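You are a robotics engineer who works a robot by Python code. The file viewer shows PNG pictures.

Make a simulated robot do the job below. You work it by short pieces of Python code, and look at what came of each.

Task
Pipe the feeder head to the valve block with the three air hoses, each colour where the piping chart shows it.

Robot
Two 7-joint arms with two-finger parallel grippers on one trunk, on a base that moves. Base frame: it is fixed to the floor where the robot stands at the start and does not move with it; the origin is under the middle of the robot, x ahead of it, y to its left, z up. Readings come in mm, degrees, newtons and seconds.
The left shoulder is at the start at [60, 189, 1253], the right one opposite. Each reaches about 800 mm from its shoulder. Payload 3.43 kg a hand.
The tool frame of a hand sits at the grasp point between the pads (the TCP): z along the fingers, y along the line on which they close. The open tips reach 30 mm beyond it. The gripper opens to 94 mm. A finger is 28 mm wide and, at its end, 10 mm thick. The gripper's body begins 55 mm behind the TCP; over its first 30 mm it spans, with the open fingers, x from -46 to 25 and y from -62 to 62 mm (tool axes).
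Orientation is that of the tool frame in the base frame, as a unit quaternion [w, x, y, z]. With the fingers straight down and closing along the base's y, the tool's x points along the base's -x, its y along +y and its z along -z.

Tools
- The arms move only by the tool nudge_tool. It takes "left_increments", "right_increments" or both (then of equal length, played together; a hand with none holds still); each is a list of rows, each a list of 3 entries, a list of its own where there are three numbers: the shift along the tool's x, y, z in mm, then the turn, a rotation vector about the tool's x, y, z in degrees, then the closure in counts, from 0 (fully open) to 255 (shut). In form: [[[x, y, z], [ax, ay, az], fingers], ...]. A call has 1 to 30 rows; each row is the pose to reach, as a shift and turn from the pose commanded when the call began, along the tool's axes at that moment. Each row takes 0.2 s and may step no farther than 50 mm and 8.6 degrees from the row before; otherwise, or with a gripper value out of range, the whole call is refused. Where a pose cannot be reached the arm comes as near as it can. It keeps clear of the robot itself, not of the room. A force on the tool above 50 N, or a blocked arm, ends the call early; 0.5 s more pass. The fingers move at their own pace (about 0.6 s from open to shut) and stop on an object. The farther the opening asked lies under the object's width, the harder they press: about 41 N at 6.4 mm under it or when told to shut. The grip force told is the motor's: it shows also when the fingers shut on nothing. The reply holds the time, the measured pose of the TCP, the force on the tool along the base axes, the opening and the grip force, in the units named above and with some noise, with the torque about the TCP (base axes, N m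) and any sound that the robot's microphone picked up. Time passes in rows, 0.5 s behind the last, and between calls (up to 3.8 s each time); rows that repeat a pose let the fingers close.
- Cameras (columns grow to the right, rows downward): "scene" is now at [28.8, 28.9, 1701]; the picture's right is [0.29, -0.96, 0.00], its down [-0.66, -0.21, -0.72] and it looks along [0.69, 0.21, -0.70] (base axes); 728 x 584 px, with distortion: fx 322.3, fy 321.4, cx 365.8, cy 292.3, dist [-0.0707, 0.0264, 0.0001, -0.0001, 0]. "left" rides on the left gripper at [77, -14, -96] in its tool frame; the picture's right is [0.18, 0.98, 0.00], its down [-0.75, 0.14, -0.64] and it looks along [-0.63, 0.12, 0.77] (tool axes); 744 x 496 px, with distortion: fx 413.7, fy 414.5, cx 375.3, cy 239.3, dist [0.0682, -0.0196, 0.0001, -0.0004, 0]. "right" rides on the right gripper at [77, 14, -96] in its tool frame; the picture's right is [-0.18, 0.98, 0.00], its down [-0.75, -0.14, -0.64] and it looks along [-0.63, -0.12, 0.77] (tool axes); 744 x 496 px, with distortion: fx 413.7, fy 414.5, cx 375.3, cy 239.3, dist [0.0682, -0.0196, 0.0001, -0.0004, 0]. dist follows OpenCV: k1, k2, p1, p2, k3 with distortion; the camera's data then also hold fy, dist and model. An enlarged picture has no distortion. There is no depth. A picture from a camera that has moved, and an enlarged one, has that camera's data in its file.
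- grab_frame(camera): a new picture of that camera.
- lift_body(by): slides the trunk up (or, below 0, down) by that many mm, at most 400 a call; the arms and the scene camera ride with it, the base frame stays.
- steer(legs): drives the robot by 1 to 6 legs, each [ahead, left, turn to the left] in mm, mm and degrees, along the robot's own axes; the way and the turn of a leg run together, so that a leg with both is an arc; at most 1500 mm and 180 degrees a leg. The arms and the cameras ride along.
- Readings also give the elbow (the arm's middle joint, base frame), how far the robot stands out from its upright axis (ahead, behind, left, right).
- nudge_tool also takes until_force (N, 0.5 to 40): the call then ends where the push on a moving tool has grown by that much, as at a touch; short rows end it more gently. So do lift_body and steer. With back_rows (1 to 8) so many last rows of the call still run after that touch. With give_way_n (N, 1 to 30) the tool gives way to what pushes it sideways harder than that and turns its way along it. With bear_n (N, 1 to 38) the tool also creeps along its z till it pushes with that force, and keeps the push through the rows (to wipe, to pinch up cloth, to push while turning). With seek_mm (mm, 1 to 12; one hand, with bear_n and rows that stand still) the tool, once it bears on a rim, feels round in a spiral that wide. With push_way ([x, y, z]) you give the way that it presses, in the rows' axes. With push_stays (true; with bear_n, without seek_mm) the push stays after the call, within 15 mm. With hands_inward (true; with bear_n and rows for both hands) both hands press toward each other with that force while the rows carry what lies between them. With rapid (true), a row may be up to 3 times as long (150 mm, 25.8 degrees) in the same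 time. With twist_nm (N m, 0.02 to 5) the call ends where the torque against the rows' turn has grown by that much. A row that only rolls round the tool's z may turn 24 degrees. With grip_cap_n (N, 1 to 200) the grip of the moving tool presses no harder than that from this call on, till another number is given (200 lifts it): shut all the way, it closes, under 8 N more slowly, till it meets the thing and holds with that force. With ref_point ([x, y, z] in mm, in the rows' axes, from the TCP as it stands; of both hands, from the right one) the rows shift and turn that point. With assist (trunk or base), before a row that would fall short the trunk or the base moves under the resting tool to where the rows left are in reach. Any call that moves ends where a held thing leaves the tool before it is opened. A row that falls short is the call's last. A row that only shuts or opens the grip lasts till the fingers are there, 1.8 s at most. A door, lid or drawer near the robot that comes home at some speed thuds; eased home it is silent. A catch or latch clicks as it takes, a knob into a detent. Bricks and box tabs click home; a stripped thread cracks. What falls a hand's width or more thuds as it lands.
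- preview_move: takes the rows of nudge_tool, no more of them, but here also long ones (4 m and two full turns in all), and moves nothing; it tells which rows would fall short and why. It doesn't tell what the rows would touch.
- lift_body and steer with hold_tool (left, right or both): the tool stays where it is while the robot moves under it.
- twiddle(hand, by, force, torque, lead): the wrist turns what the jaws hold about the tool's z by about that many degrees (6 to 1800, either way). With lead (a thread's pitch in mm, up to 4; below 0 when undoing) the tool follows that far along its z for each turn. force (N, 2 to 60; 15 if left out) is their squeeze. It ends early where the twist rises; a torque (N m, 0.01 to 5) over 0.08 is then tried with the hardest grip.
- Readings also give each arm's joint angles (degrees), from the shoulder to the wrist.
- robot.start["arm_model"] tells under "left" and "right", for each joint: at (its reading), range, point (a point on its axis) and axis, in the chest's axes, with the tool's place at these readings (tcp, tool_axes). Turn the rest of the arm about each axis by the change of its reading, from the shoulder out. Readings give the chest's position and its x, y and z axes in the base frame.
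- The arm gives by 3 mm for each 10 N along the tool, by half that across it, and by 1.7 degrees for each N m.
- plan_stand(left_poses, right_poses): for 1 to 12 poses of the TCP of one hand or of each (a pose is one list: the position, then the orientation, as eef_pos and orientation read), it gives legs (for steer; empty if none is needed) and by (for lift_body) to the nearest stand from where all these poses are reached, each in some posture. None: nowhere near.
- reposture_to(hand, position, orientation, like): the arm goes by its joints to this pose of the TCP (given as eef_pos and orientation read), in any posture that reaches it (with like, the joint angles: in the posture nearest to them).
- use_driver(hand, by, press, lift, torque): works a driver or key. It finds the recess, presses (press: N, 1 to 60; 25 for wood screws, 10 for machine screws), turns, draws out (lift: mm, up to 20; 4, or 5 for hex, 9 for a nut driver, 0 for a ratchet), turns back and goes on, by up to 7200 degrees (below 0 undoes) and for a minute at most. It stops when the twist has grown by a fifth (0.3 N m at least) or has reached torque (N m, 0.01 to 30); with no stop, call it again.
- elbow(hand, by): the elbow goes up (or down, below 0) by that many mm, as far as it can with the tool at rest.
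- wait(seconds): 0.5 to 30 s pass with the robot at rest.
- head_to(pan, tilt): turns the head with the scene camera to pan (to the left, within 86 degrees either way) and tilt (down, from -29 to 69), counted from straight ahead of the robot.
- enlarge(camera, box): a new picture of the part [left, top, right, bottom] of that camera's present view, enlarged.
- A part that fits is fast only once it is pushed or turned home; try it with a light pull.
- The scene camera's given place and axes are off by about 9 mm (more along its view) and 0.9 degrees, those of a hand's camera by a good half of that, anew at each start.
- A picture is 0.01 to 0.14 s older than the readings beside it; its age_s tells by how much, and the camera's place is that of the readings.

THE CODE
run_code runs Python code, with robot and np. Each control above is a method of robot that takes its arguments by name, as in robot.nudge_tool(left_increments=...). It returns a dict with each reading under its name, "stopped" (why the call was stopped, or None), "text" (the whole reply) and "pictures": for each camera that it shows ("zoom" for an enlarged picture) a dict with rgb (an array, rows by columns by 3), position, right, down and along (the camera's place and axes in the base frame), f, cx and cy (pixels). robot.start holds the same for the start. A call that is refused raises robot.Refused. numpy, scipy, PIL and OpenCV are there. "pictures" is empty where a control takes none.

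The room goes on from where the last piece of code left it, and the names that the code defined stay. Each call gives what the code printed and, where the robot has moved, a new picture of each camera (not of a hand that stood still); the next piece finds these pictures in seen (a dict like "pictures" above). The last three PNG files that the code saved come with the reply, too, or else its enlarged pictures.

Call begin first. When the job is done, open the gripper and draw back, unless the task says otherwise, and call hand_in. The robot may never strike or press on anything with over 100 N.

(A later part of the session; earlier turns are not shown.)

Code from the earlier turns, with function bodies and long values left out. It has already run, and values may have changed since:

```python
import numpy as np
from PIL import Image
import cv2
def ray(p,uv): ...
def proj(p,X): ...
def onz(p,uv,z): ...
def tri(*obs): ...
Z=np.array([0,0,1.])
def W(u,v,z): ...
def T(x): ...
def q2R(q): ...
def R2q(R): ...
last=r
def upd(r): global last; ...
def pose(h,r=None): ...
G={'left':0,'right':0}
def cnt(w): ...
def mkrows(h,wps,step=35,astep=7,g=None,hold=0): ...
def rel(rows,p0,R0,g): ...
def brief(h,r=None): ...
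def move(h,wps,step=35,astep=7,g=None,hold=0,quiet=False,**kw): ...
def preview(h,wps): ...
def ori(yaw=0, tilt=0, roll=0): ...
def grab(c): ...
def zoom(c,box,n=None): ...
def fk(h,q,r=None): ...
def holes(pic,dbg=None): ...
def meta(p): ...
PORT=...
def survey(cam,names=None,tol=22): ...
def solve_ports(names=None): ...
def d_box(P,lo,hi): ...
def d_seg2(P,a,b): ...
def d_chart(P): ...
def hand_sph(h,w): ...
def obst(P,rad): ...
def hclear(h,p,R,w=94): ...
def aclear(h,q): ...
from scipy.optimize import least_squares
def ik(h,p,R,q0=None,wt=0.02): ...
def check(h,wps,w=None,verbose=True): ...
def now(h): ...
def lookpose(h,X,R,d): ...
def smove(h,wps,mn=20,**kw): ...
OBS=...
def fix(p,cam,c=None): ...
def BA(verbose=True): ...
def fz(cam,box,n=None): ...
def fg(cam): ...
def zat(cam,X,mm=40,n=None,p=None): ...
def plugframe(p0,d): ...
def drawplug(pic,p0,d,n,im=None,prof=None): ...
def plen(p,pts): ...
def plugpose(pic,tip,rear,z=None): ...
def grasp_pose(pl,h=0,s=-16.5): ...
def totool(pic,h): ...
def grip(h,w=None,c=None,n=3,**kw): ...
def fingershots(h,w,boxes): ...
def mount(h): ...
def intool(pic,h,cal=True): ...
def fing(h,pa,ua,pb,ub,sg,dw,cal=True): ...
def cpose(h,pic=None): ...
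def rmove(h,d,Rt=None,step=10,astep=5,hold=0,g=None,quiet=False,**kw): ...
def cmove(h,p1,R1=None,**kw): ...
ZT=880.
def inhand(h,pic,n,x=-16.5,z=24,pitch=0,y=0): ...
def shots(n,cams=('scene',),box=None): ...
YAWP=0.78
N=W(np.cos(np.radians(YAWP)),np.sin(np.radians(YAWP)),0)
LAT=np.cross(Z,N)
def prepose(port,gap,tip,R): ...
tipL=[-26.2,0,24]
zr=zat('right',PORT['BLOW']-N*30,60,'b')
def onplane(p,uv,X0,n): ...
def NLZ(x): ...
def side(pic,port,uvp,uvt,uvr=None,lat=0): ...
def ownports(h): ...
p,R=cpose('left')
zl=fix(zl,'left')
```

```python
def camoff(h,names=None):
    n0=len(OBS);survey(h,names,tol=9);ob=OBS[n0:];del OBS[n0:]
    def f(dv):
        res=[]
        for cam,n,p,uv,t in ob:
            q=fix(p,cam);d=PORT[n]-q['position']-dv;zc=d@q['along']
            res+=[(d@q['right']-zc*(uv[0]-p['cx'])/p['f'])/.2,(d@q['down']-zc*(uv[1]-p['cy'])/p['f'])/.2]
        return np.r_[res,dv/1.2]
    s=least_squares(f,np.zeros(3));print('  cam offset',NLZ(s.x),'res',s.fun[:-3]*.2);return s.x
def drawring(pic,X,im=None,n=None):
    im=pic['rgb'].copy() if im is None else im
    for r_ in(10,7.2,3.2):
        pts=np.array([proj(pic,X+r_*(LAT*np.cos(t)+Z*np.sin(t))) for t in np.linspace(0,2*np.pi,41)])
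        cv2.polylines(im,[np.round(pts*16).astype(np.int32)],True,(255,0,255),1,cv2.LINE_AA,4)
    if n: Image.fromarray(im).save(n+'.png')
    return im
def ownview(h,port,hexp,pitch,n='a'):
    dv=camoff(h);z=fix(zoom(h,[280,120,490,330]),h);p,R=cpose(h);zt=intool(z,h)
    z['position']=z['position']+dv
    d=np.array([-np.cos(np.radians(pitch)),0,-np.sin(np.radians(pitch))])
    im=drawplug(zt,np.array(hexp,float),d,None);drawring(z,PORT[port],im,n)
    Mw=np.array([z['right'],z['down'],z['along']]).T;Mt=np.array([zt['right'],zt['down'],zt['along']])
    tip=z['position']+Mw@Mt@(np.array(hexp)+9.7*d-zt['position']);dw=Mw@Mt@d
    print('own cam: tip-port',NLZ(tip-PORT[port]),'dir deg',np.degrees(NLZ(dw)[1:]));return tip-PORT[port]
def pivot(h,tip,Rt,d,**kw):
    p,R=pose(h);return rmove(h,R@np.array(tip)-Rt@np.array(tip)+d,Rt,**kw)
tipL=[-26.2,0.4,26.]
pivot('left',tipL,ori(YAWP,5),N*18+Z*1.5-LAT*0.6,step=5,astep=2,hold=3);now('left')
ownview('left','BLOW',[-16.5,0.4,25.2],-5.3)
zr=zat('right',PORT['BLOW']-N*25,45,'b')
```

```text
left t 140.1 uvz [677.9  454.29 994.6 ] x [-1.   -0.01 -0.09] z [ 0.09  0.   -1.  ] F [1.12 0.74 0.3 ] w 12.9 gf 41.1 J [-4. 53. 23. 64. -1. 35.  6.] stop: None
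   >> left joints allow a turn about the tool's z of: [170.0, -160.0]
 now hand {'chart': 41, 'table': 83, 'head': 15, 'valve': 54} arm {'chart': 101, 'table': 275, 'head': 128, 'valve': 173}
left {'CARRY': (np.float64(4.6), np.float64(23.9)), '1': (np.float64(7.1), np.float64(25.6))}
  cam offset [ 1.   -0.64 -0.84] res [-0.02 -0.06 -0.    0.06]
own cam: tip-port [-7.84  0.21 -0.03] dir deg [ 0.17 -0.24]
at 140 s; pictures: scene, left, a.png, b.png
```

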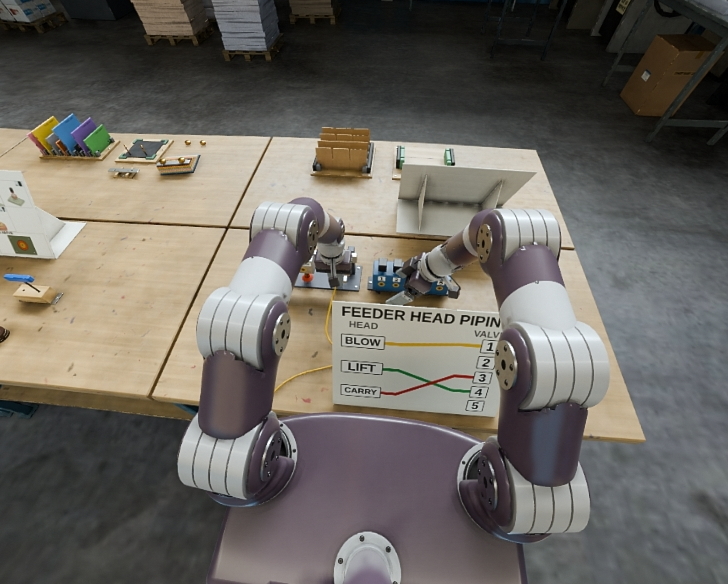

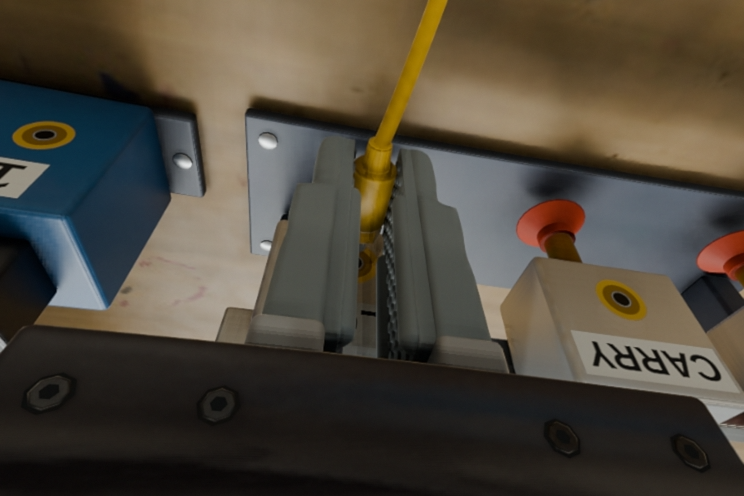

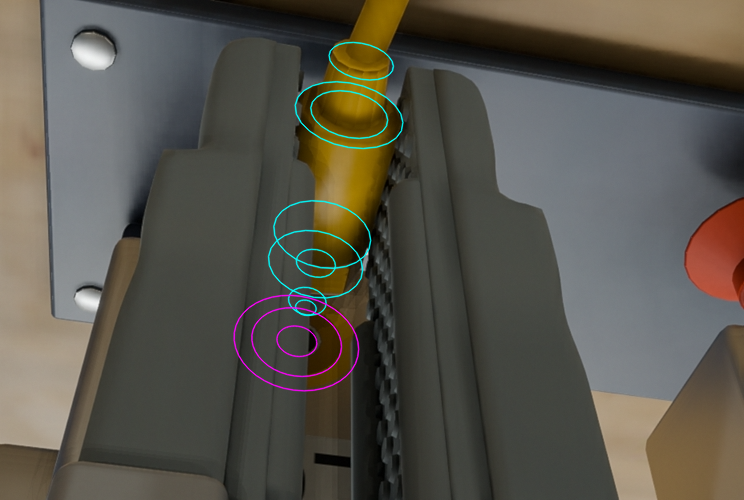

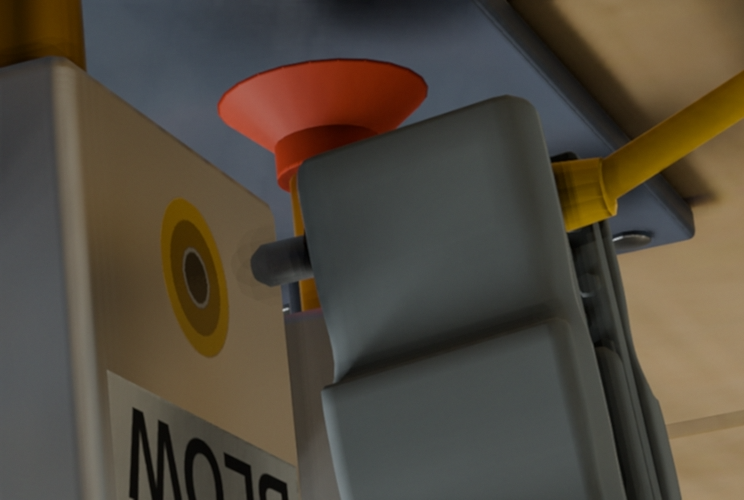

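```python
e=side(zr,'BLOW',(196,277),(252,265),(608,187),lat=0.2)
rmove('left',N*4-Z*e[2]*0.7-LAT*0.2,step=2,hold=1)
rmove('left',N*16,step=1,until_force=6)
print(T(cpose('left')[0]))
zr=zat('right',PORT['BLOW']-N*25,45,'b')
```

```text
port seen-model [-1.52 -0.   -1.77] tip-port [-7.5   0.2  -0.02]
len 45.8 pitch(up+) -0.1
left t 141.1 uvz [683.1  455.21 994.  ] x [-1.   -0.01 -0.09] z [ 0.09  0.   -1.  ] F [-0.22 -0.46  0.4 ] w 12.9 gf 41.0 J [-4. 54. 22. 63. -1. 36.  6.] stop: None
   >> left joints allow a turn about the tool's z of: [170.0, -160.0]
left t 143.9 uvz [689.84 454.9  993.7 ] x [-1.   -0.01 -0.08] z [ 0.08  0.   -1.  ] F [-0.53 -0.07  0.4 ] w 12.9 gf 40.9 J [-4. 56. 21. 61. -1. 38.  5.] stop: stopped in row 11 (left hand): the force on the tool changed by as much as was asked; the commanded pose now lies on the row's line, as far along as the tool got
   >> left joints allow a turn about the tool's z of: [170.0, -160.0]
   >> stopped in row 11 (left hand): the force on the tool changed by as much as was asked; the commanded pose now lies on the row's line, as far along as the tool got
[690.01 454.66 994.87]
at 144 s; pictures: scene, left, b.png
```

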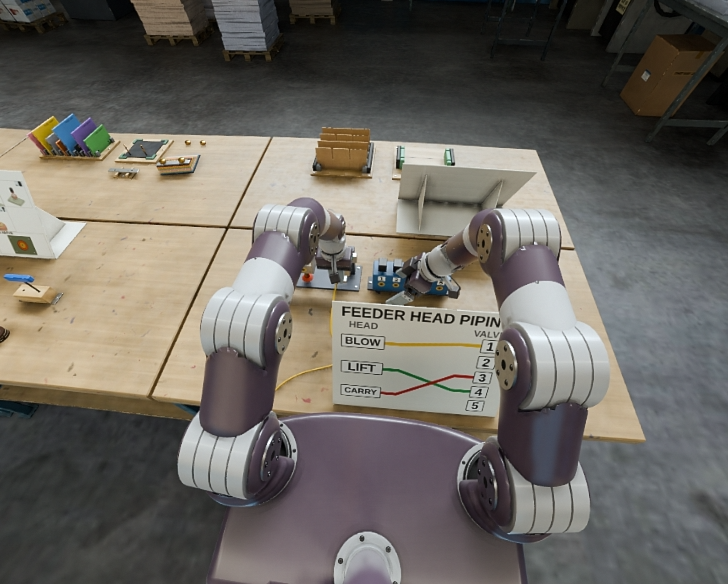

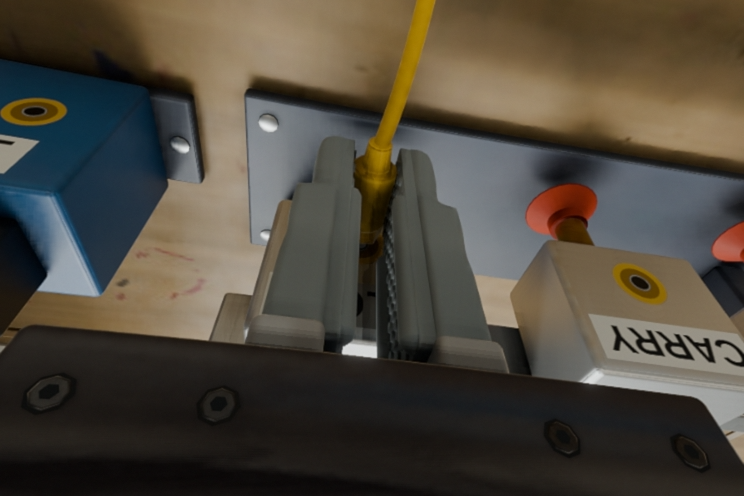

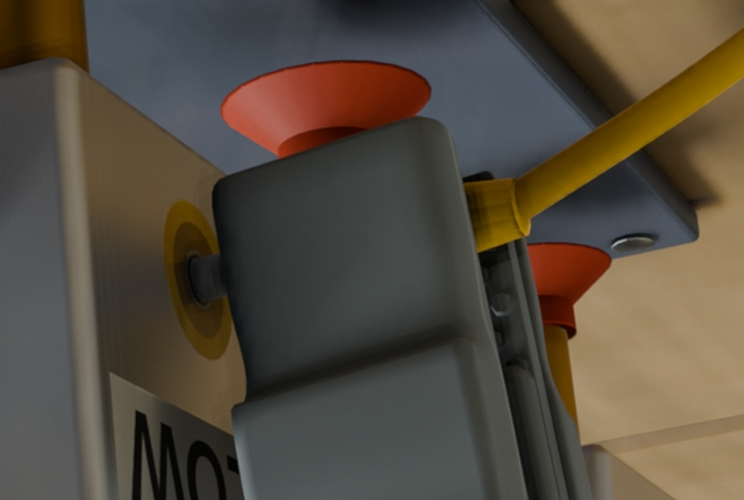

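```python
rmove('left',N*10,step=0.7,until_force=22)
print(T(cpose('left')[0]),last['left_torque'])
zr=zat('right',PORT['BLOW']-N*25,45,'b')
zl=intool(zoom('left',[280,120,490,330]),'left');inhand('left',zl,'a',-16.5,25.2,-5.3,0.4);
```

```text
left t 147.1 uvz [695.03 454.58 994.5 ] x [-1.   -0.01 -0.08] z [ 0.08  0.   -1.  ] F [-8.76 -0.71  1.7 ] w 12.9 gf 41.2 J [-4. 58. 19. 58. -1. 40.  5.] stop: None
   >> left joints allow a turn about the tool's z of: [170.0, -160.0]
   >> heard: snap
[695.42 455.74 996.96] [-0.05, 0.17, -0.03]
at 147 s; pictures: scene, left, b.png, a.png
```

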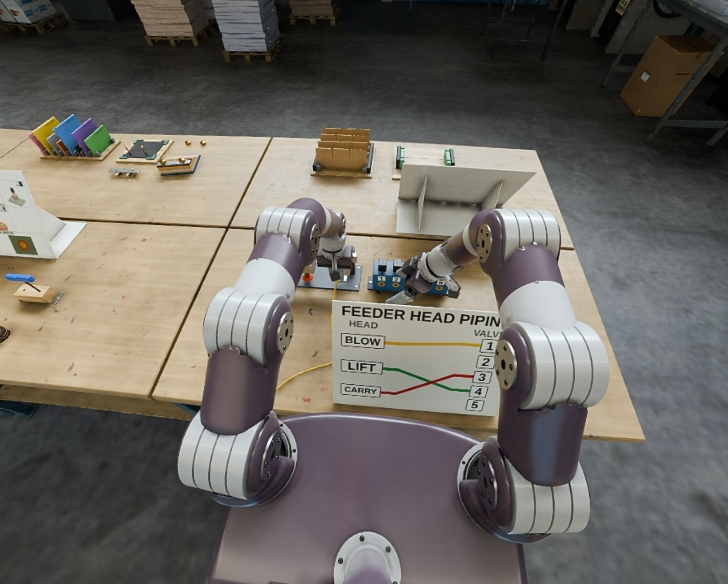

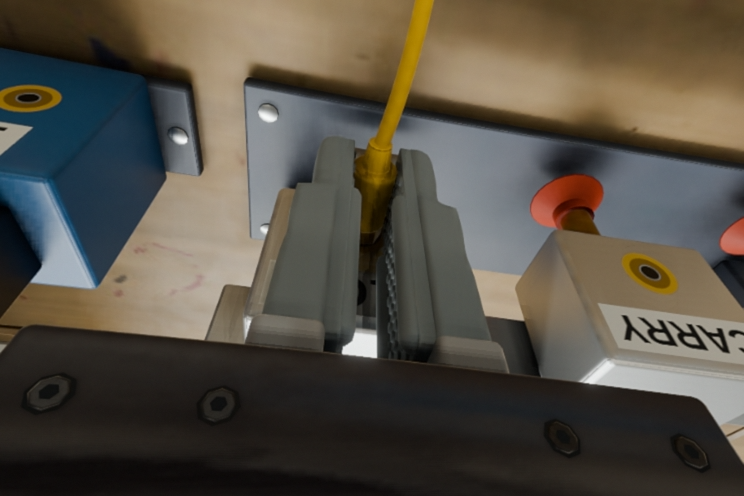

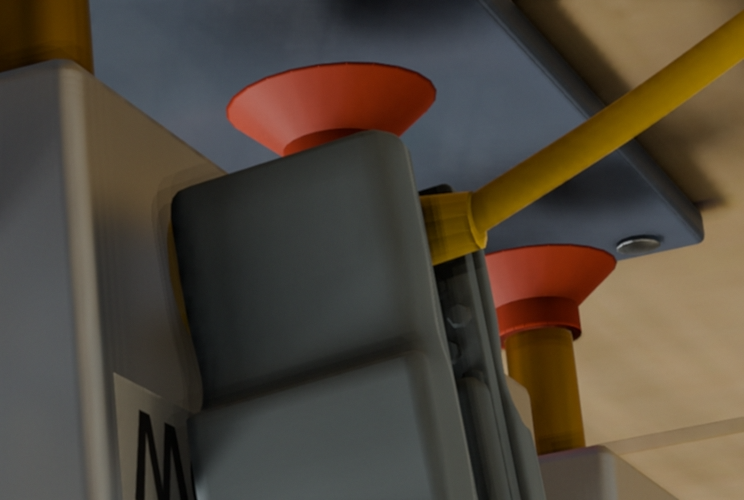

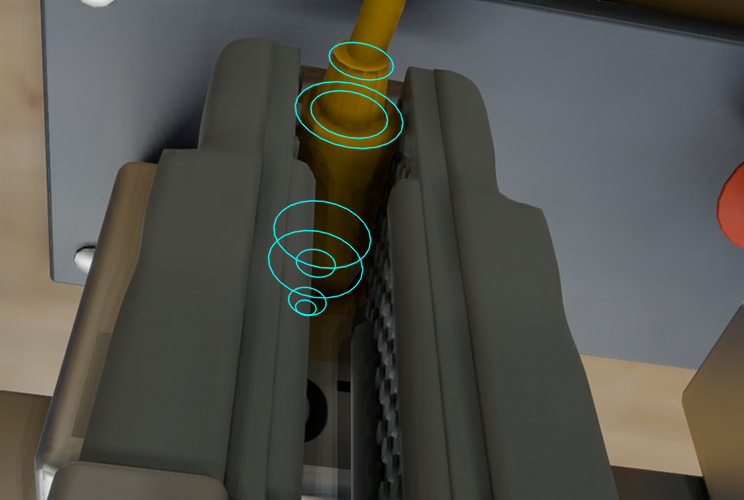

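```python
rmove('left',-N*3.5,step=0.7,hold=3);print(T(cpose('left')[0]))
rmove('left',-N*4,step=0.5,until_force=4);print(T(cpose('left')[0]))
zr=zat('right',PORT['BLOW']-N*25,45,'a')
```

```text
left t 148.8 uvz [695.15 454.65 994.5 ] x [-1.   -0.01 -0.08] z [ 0.08  0.   -1.  ] F [-2.26 -0.34 -1.9 ] w 12.9 gf 41.0 J [-4. 57. 20. 59. -1. 39.  5.] stop: None
   >> left joints allow a turn about the tool's z of: [170.0, -160.0]
[697.12 456.8  995.67]
left t 150.6 uvz [694.93 454.61 994.3 ] x [-1.   -0.01 -0.09] z [ 0.09  0.   -1.  ] F [-1.31 -0.28  0.3 ] w 12.9 gf 41.0 J [-4. 57. 20. 60. -1. 38.  5.] stop: stopped in row 6 (left hand): the force on the tool changed by as much as was asked; the commanded pose now lies on the row's line, as far along as the tool got
   >> left joints allow a turn about the tool's z of: [170.0, -160.0]
   >> stopped in row 6 (left hand): the force on the tool changed by as much as was asked; the commanded pose now lies on the row's line, as far along as the tool got
[694.58 456.55 994.86]
at 151 s; pictures: scene, a.png
```

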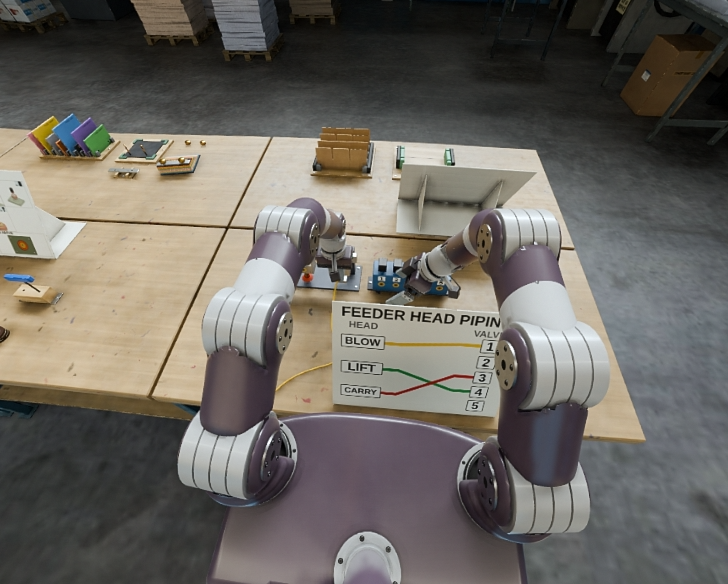

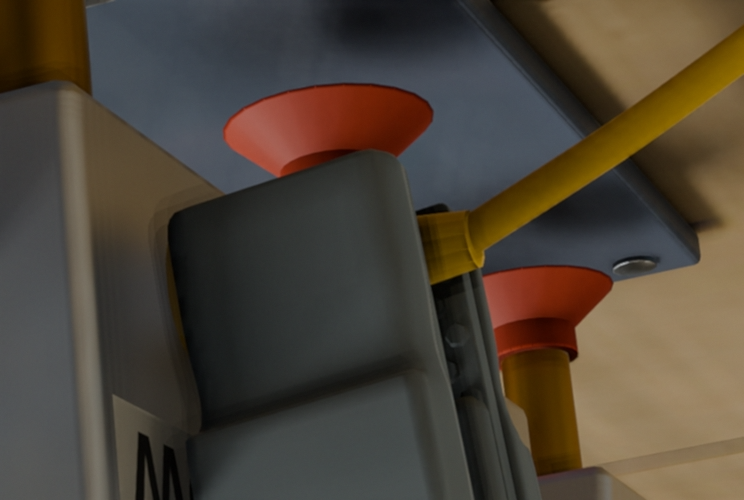

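```python
grip('left',w=32,n=4)
rmove('left',-N*6+Z*5,step=4,quiet=True)
rmove('left',-N*25+Z*55,step=12,hold=1);now('left')
zr=zat('right',PORT['BLOW']-N*20,45,'a')
smove('left',[(W(620,600,1070),ori(0,0)),(W(480,640,1070),ori(-70,0))])
shots('b',box=[200,230,440,422])
```

```text
left t 154.4 uvz [ 665.82  456.3  1054.  ] x [-1.   -0.01 -0.09] z [ 0.09  0.   -1.  ] F [-0.31  0.39  0.  ] w 31.7 gf 0.0 J [-4. 43. 23. 71. -1. 38.  6.] stop: None
   >> left joints allow a turn about the tool's z of: [170.0, -160.0]
 now hand {'chart': 33, 'table': 143, 'head': 30, 'valve': 72} arm {'chart': 136, 'table': 334, 'head': 189, 'valve': 231}
 chk hand {'chart': 40, 'table': 146, 'head': 38, 'valve': 97} arm {'chart': 143, 'table': 337, 'head': 192, 'valve': 242} ikerr 0.0 q [ 26.  18.  35. 101.   0.  26. -96.]
left t 158.0 uvz [ 479.29  637.99 1071.2 ] x [-0.34  0.94 -0.  ] z [ 0. -0. -1.] F [ 0.39 -0.1   0.5 ] w 31.7 gf 0.1 J [ 26.  17.  35. 102.   1.  26. -96.] stop: None
   >> left joints allow a turn about the tool's z of: [70.0, -260.0]
 now hand {'chart': 163, 'table': 161, 'head': 189, 'valve': 320} arm {'chart': 217, 'table': 351, 'head': 292, 'valve': 402}
at 158 s; pictures: scene, left, a.png, b.png
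```

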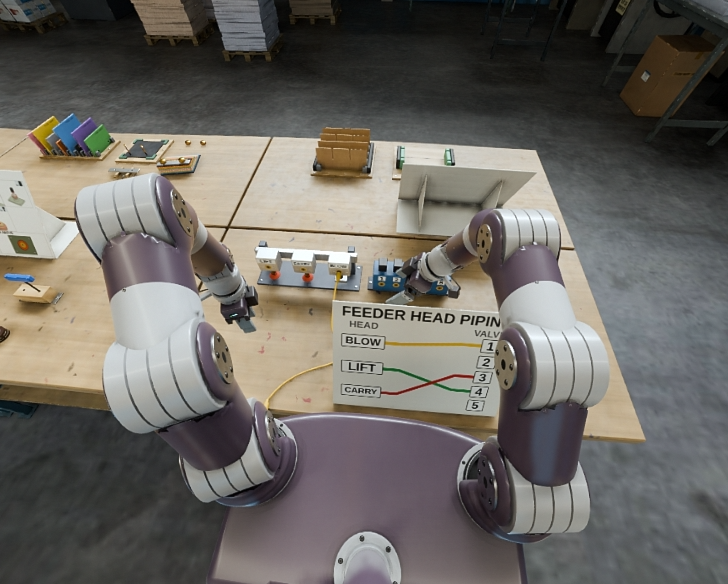

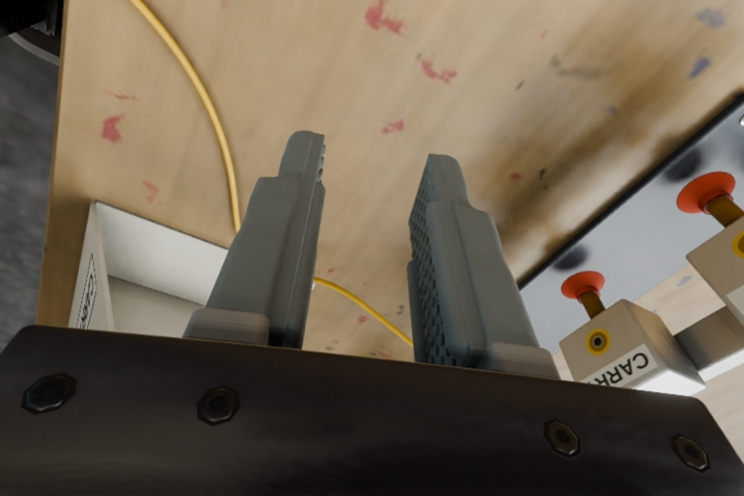

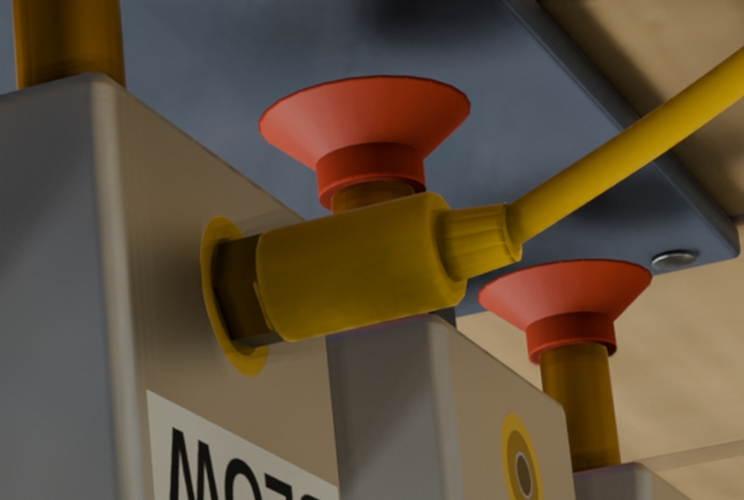

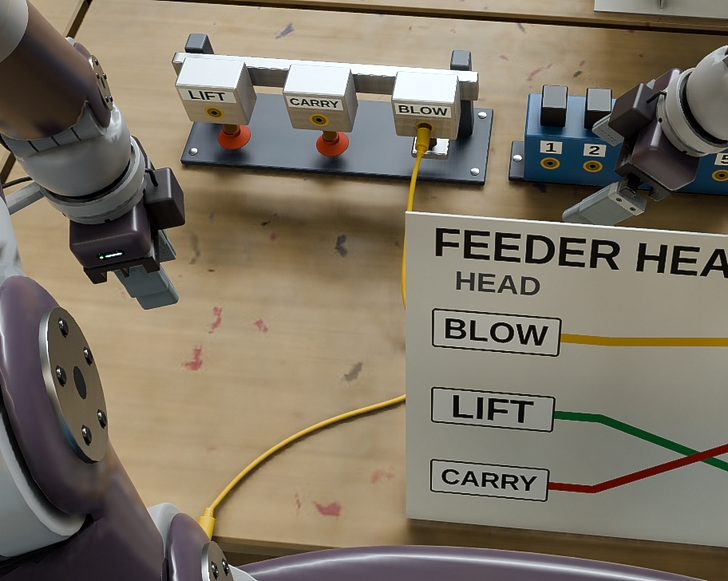

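```python
wps=[(W(400,600,1000),ori(-120,0)),(W(385,580,970),ori(-165,0)),(W(385,580,965),ori(-208,0))]
preview('left',wps)
smove('left',wps,hold=2)
Pk=fg('left');za=zat('left',W(360,585,887),55,'a',Pk)
```

```text
11 every row is in reach
 chk hand {'chart': 100, 'table': 55, 'head': 199, 'valve': 289} arm {'chart': 161, 'table': 246, 'head': 293, 'valve': 377} ikerr 0.0 q [  23.   13.   63.  103.  -60.   -0. -171.]
left t 162.9 uvz [384.32 581.61 964.3 ] x [ 0.89 -0.46 -0.  ] z [-0.  0. -1.] F [0.08 0.29 0.7 ] w 31.7 gf 0.1 J [  23.   12.   65.  103.  -57.    0. -174.] stop: None
   >> left joints allow a turn about the tool's z of: [100.0, -360.0]
 now hand {'chart': 104, 'table': 54, 'head': 226, 'valve': 290} arm {'chart': 161, 'table': 245, 'head': 311, 'valve': 377}
at 163 s; pictures: scene, left, a.png
```

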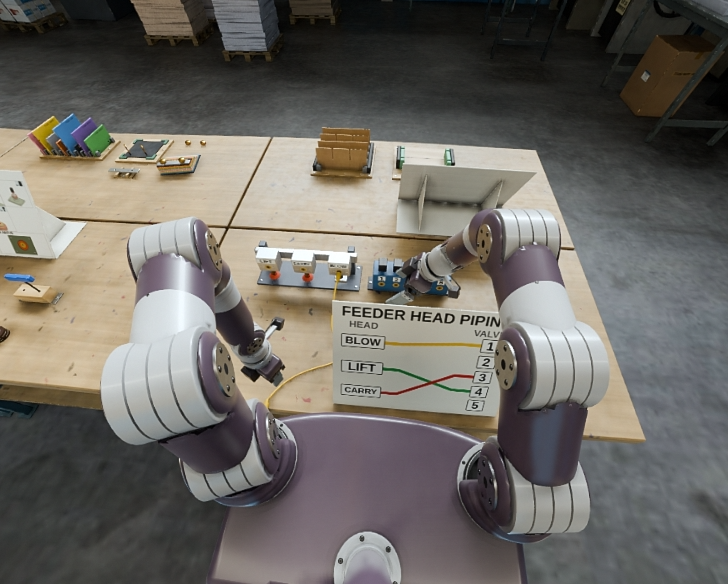

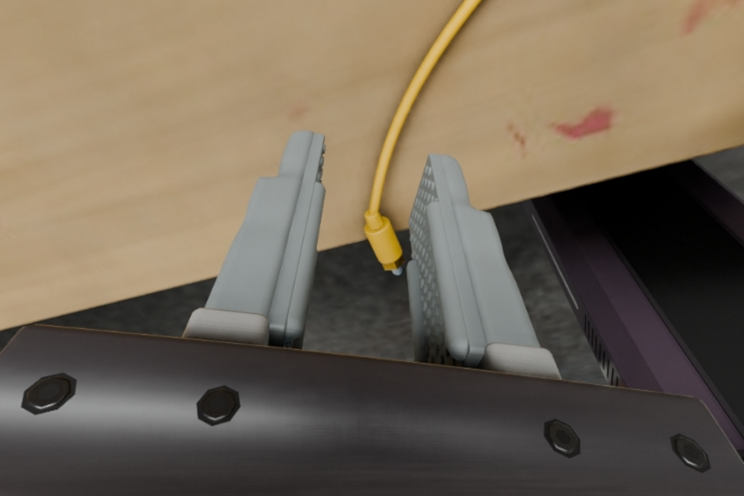

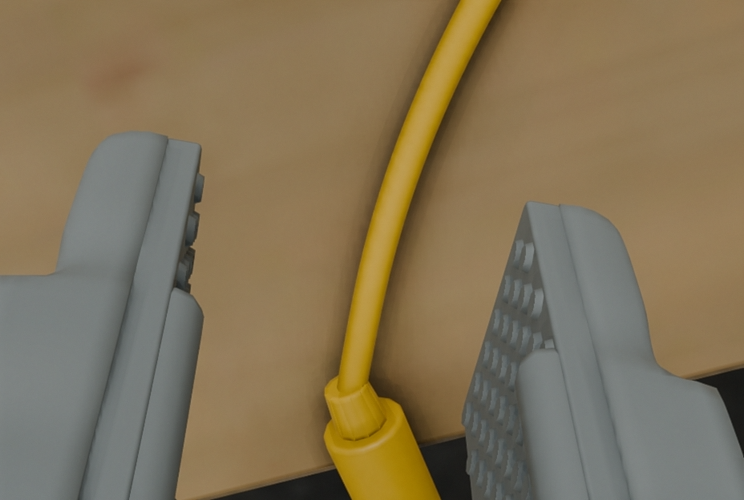

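```python
za=zat('left',W(325,590,887),40,'a')
smove('left',[(W(335,590,965),ori(-178,0))],hold=2,g=cnt(70))
zb=zat('left',W(325,590,887),40,'b')
smove('left',[(W(335,625,965),ori(-110,0))],hold=2)
zc=zat('left',W(325,590,887),40,'c')
```

```text
chk hand {'chart': 115, 'table': 54, 'head': 239, 'valve': 310} arm {'chart': 174, 'table': 245, 'head': 326, 'valve': 392} ikerr 0.0 q [  32.   -1.   79.  102.  -48.   -0. -162.]
left t 164.4 uvz [334.82 589.95 965.7 ] x [1.   0.04 0.  ] z [ 0.  0. -1.] F [1.04 0.04 0.1 ] w 69.9 gf 0.0 J [  31.   -3.   81.  102.  -48.    0. -161.] stop: None
   >> left joints allow a turn about the tool's z of: [120.0, -360.0]
 now hand {'chart': 125, 'table': 55, 'head': 273, 'valve': 357} arm {'chart': 196, 'table': 246, 'head': 358, 'valve': 421}
 chk hand {'chart': 130, 'table': 55, 'head': 277, 'valve': 372} arm {'chart': 201, 'table': 246, 'head': 357, 'valve': 424} ikerr 0.0 q [  40.    6.   71.  102.  -18.   -0. -132.]
left t 166.9 uvz [334.9  625.17 964.1 ] x [ 0.34  0.94 -0.01] z [-0.01 -0.01 -1.  ] F [-0.05  0.22 -0.6 ] w 69.9 gf 0.1 J [  39.    7.   71.  102.  -20.   -0. -129.] stop: None
   >> left joints allow a turn about the tool's z of: [180.0, -360.0]
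 now hand {'chart': 151, 'table': 53, 'head': 312, 'valve': 384} arm {'chart': 221, 'table': 244, 'head': 356, 'valve': 438}
at 167 s; pictures: scene, left, a.png, b.png, c.png
```

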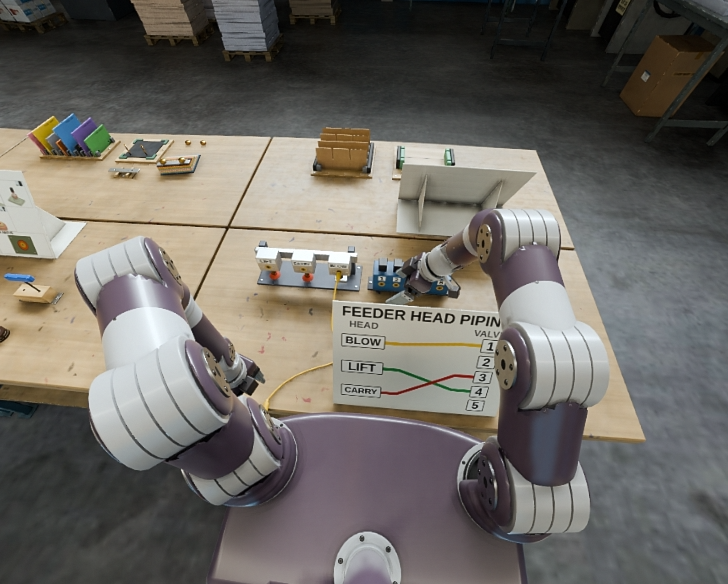

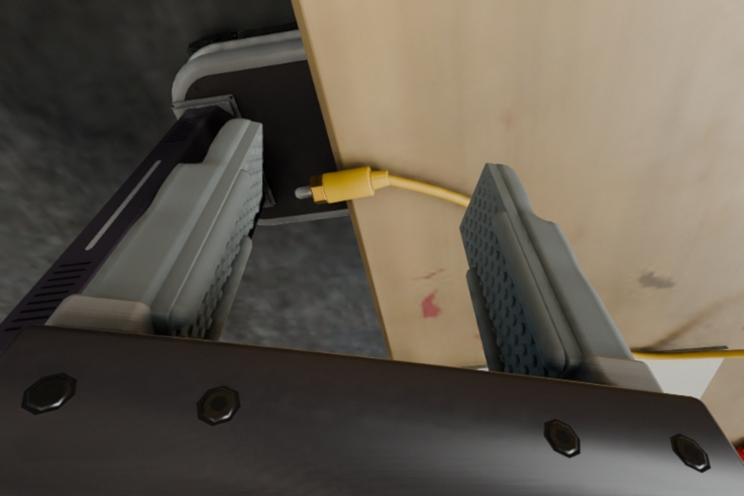

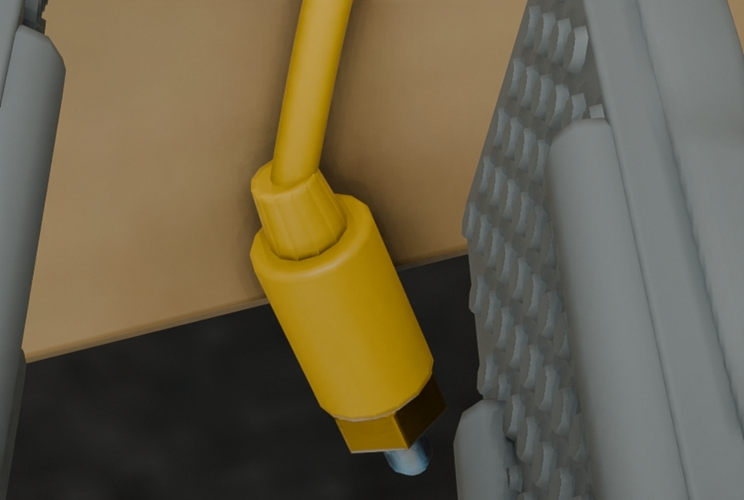

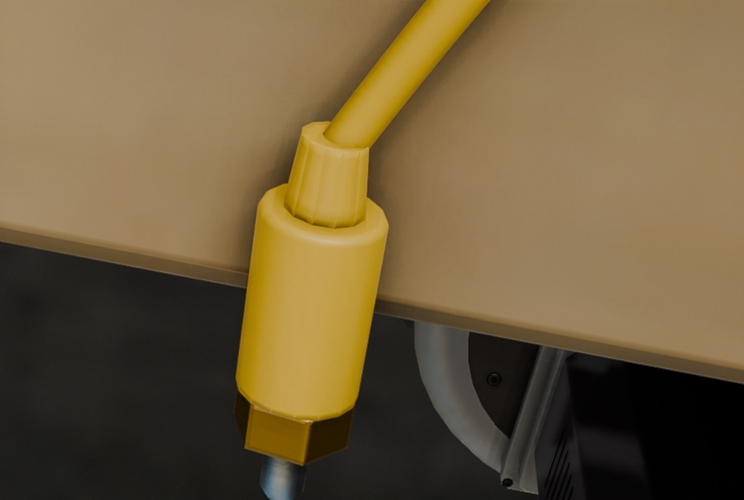

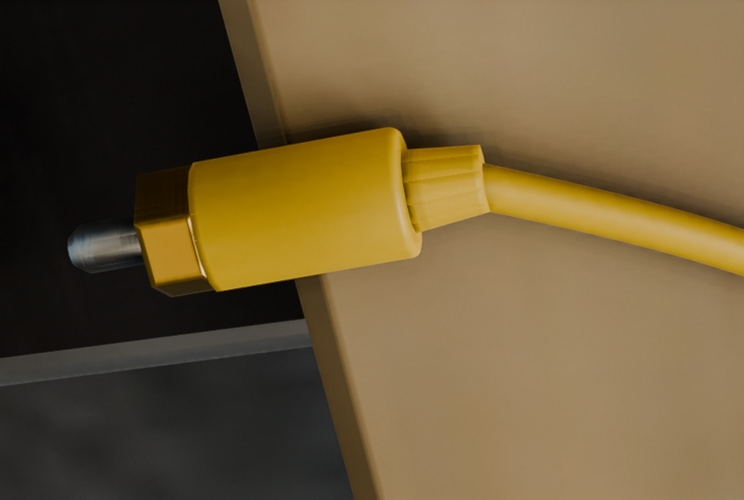

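```python
t,e1=tri((za,(411,462)),(zb,(281,490)),(zc,(69,250)));r_,e2=tri((za,(285,176)),(zb,(335,137)),(zc,(484,179)))
print(T(t),e1,T(r_),e2,np.linalg.norm(t-r_))
pY2=plugpose(zc,(69,250),(484,179));pY2b=plugpose(zb,(281,490),(335,137))
print('edge',T(onz(zb,(100,245),ZT)),T(onz(zb,(700,357),ZT)))
drawplug(zc,*pY2b[:2],'a');drawplug(zb,*pY2b[:2],'b');
```

```text
[292.21 594.58 885.89] [0.2, 0.4, 0.2] [337.14 596.51 886.74] [0.3, 0.7, 0.7] 44.98325301240949
hexface [302.64 595.76 887.  ] yaw -178.0 len 45.1
hexface [301.86 594.89 887.  ] yaw -177.2 len 44.0
edge [315.6  619.35 880.  ] [316.89 549.52 880.  ]
at 167 s; pictures: a.png, b.png
```

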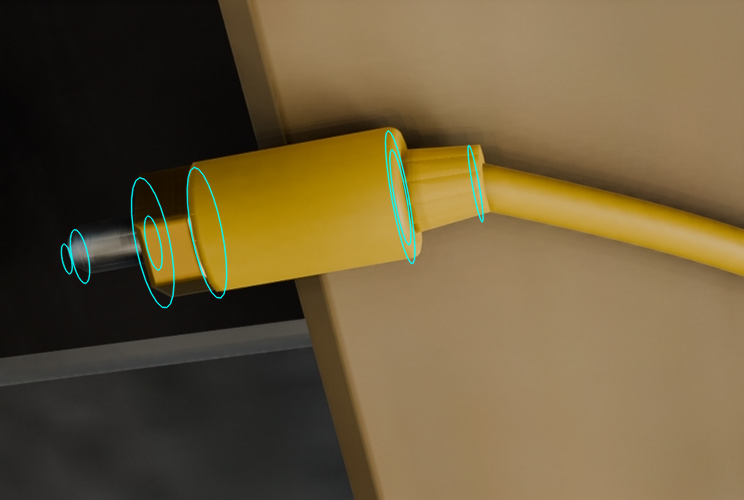

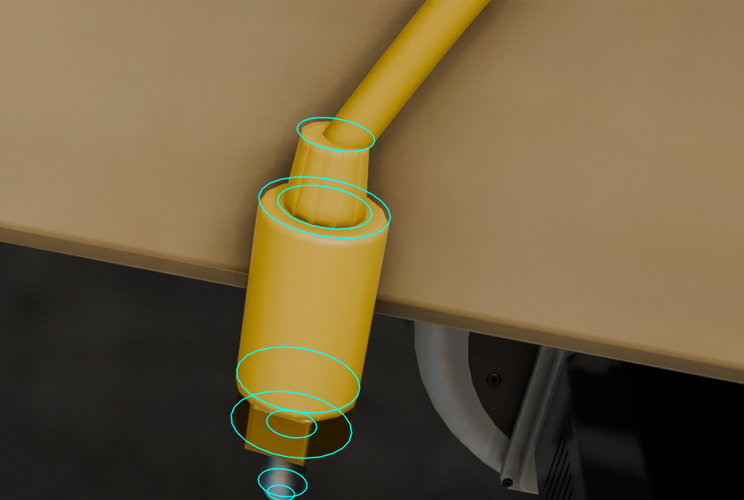

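```python
def hover(h,pl,hh=22,w=32,mn=10,via=(),R=None):
    g,Rg=grasp_pose(pl,hh);Rg=Rg if R is None else R
    G[h]=cnt(w)
    r=smove(h,list(via)+[(g+Z*25,Rg)],step=25,mn=mn)
    if r is None: return
    cmove(h,g,Rg,step=10,hold=2,quiet=True)
    z=zat(h,pl[0]-pl[1]*12,42);drawplug(z,*pl[:2],'a');return z
def down(h,pl,s=-16.5):
    g,Rg=grasp_pose(pl,9,s)
    cmove(h,g,None,step=8,hold=2,quiet=True)
    rmove(h,-Z*15,step=1.2,until_force=2.5)
    zt=intool(zoom(h,[280,110,490,280]),h);inhand(h,zt,'b',-16.5,23.5,0,0.4);return zt
pY2=((pY2[0]+pY2b[0])/2,pY2b[1],-177.5)
zh=hover('left',pY2,via=[(W(325,600,960),ori(-150,0))])
zt=down('left',pY2)
```

```text
chk hand {'chart': 138, 'table': 47, 'head': 288, 'valve': 373} arm {'chart': 208, 'table': 238, 'head': 358, 'valve': 432} ikerr 0.0 q [  36.   -5.   86.   99.  -52.   -0. -161.]
left t 169.3 uvz [315.7 593.9 957.4] x [1.   0.04 0.  ] z [ 0.    0.01 -1.  ] F [ 0.63  0.04 -0.1 ] w 31.9 gf 0.0 J [  35.   -7.   87.   99.  -55.    0. -158.] stop: None
   >> left joints allow a turn about the tool's z of: [120.0, -360.0]
 now hand {'chart': 139, 'table': 47, 'head': 292, 'valve': 374} arm {'chart': 207, 'table': 238, 'head': 372, 'valve': 435}
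left t 174.9 uvz [322.83 596.69 910.  ] x [ 1.    0.04 -0.01] z [-0.01 -0.01 -1.  ] F [ 0.41 -0.42 -1.1 ] w 31.9 gf 0.1 J [  36.    2.   96.   84.  -56.   -1. -158.] stop: stopped in row 10 (left hand): the force on the tool changed by as much as was asked; the commanded pose now lies on the row's line, as far along as the tool got
   >> left joints allow a turn about the tool's z of: [120.0, -360.0]
   >> stopped in row 10 (left hand): the force on the tool changed by as much as was asked; the commanded pose now lies on the row's line, as far along as the tool got
at 175 s; pictures: scene, left, a.png, b.png
```

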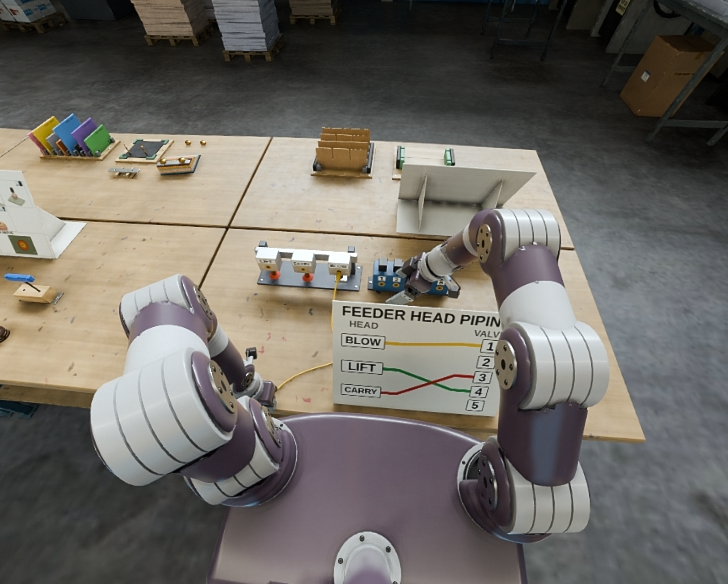

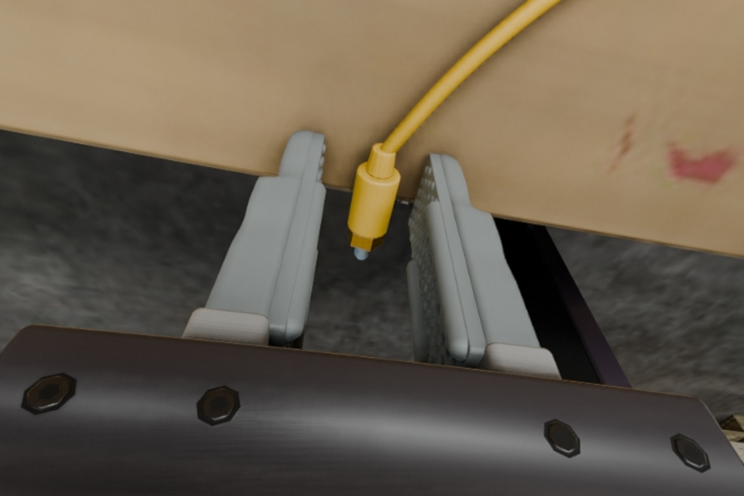

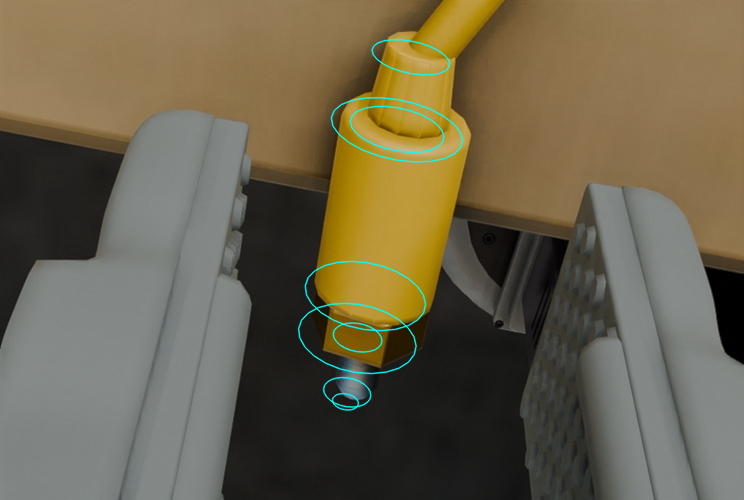

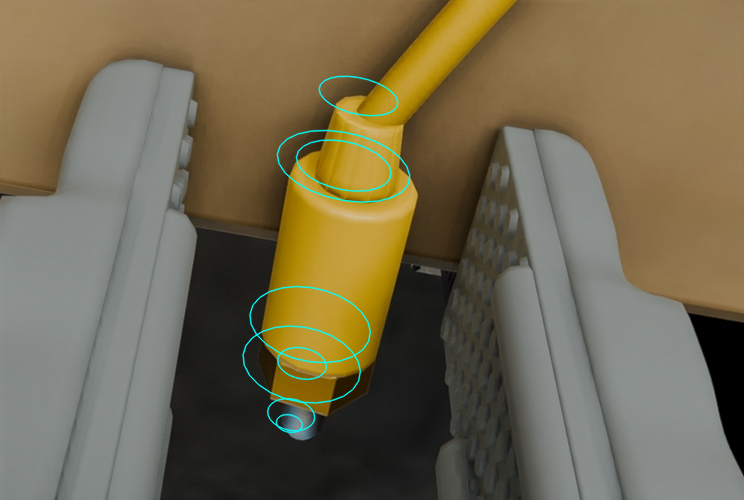

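```python
def closeup(h,dx=0,dy=0,lift=45):
    p,R=pose(h)
    rmove(h,R@np.array([dx,dy,-0.6]),hold=1,quiet=True)
    grip(h,w=17,n=2);grip(h,c=255,n=5);brief(h)
    rmove(h,Z*lift,step=10,hold=1)
    zt=intool(zoom(h,[280,110,490,280]),h);inhand(h,zt,'b',-16.5,24,0,0.4);return zt
zt=closeup('left',-1.3,1.2)
```

```text
left t 177.6 uvz [321.31 594.81 910.3 ] x [ 1.    0.04 -0.01] z [-0.01 -0.02 -1.  ] F [-0.46 -0.19 -0.6 ] w 12.9 gf 41.0 J [  36.    1.   96.   84.  -56.   -1. -157.] stop: None
   >> left joints allow a turn about the tool's z of: [10.0, -360.0]
left t 179.7 uvz [321.91 594.35 955.3 ] x [ 1.    0.04 -0.01] z [-0.01 -0.02 -1.  ] F [ 0.38 -0.51  0.8 ] w 12.8 gf 41.0 J [  35.   -2.   83.  100.  -56.   -1. -156.] stop: None
   >> left joints allow a turn about the tool's z of: [120.0, -360.0]
at 180 s; pictures: scene, left, b.png
```

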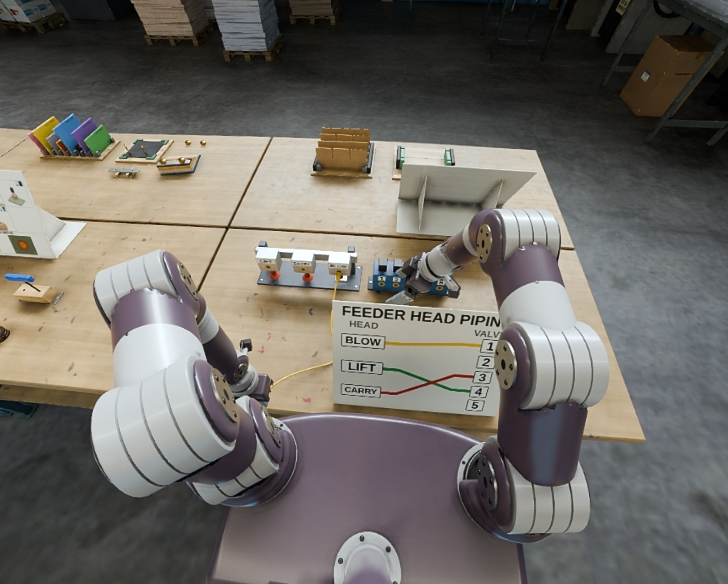

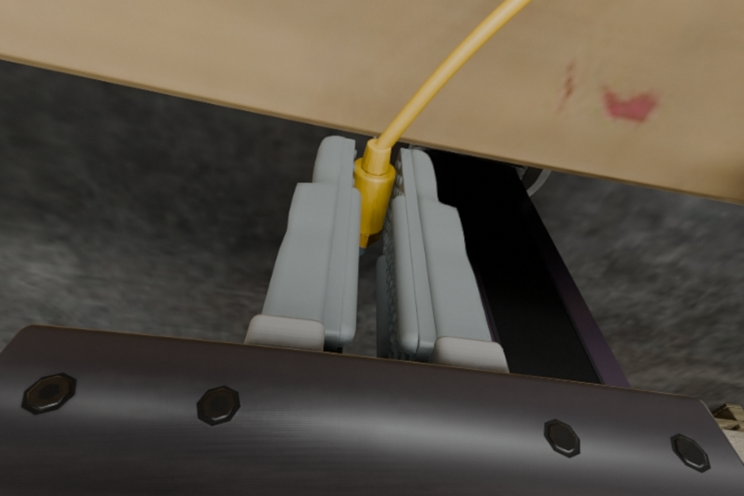

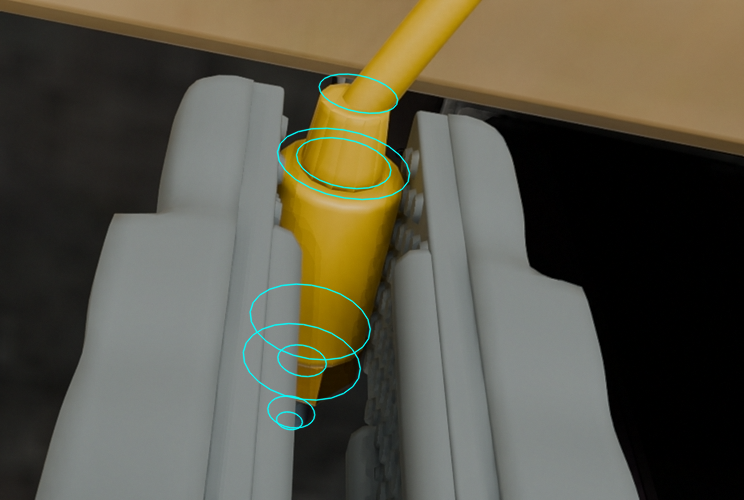

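```python
smove('right',[(W(635,140,1035),ori(78,30)),(W(635,135,1005),ori(78,28))],hold=1,mn=10)
smove('left',[(W(370,610,1000),ori(-160,0)),(W(450,630,1030),ori(-125,0))],step=12,astep=4)
shots('a',box=[200,230,440,422])
smove('left',[(W(560,590,1045),ori(-85,0))],step=12,astep=4)
shots('b',box=[200,230,440,422])
```

```text
chk hand {'chart': 35, 'table': 93, 'head': 128, 'valve': 15} arm {'chart': 64, 'table': 262, 'head': 278, 'valve': 165} ikerr 0.0 q [   9.   48.   26.   74.   47.   40. -126.]
right t 181.4 uvz [ 632.77  131.86 1003.4 ] x [-0.18 -0.86 -0.47] z [ 0.1   0.46 -0.88] F [0.08 0.7  0.  ] w 94.2 gf 0.0 J [  10.   48.   28.   74.   47.   41. -127.] stop: None
   >> right joints allow a turn about the tool's z of: [300.0, -50.0]
 now hand {'chart': 34, 'table': 92, 'head': 240, 'valve': 18} arm {'chart': 61, 'table': 261, 'head': 350, 'valve': 168}
 chk hand {'chart': 132, 'table': 60, 'head': 209, 'valve': 313} arm {'chart': 196, 'table': 251, 'head': 286, 'valve': 390} ikerr 0.1 q [  27.   40.    4.  127.    0.    9. -152.]
left t 185.1 uvz [ 450.18  632.14 1032.1 ] x [ 0.58  0.82 -0.  ] z [ 0. -0. -1.] F [-0.08 -0.29  0.  ] w 12.8 gf 41.4 J [  27.   45.   -8.  134.    1.    9. -154.] stop: None
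   >> left joints allow a turn about the tool's z of: [20.0, -320.0]
 now hand {'chart': 137, 'table': 122, 'head': 209, 'valve': 315} arm {'chart': 198, 'table': 312, 'head': 289, 'valve': 392}
 chk hand {'chart': 111, 'table': 124, 'head': 112, 'valve': 225} arm {'chart': 163, 'table': 315, 'head': 219, 'valve': 318} ikerr 0.0 q [  15.   53.  -13.  115.    0.   26. -100.]
left t 187.8 uvz [ 559.8   588.81 1044.1 ] x [-0.09  1.    0.01] z [ 0.    0.01 -1.  ] F [-0.43  0.32  0.2 ] w 12.8 gf 41.3 J [ 14.  52. -12. 115.  -0.  25. -99.] stop: None
   >> left joints allow a turn about the tool's z of: [70.0, -270.0]
 now hand {'chart': 110, 'table': 134, 'head': 112, 'valve': 224} arm {'chart': 160, 'table': 325, 'head': 220, 'valve': 316}
at 188 s; pictures: scene, right, left, a.png, b.png
```

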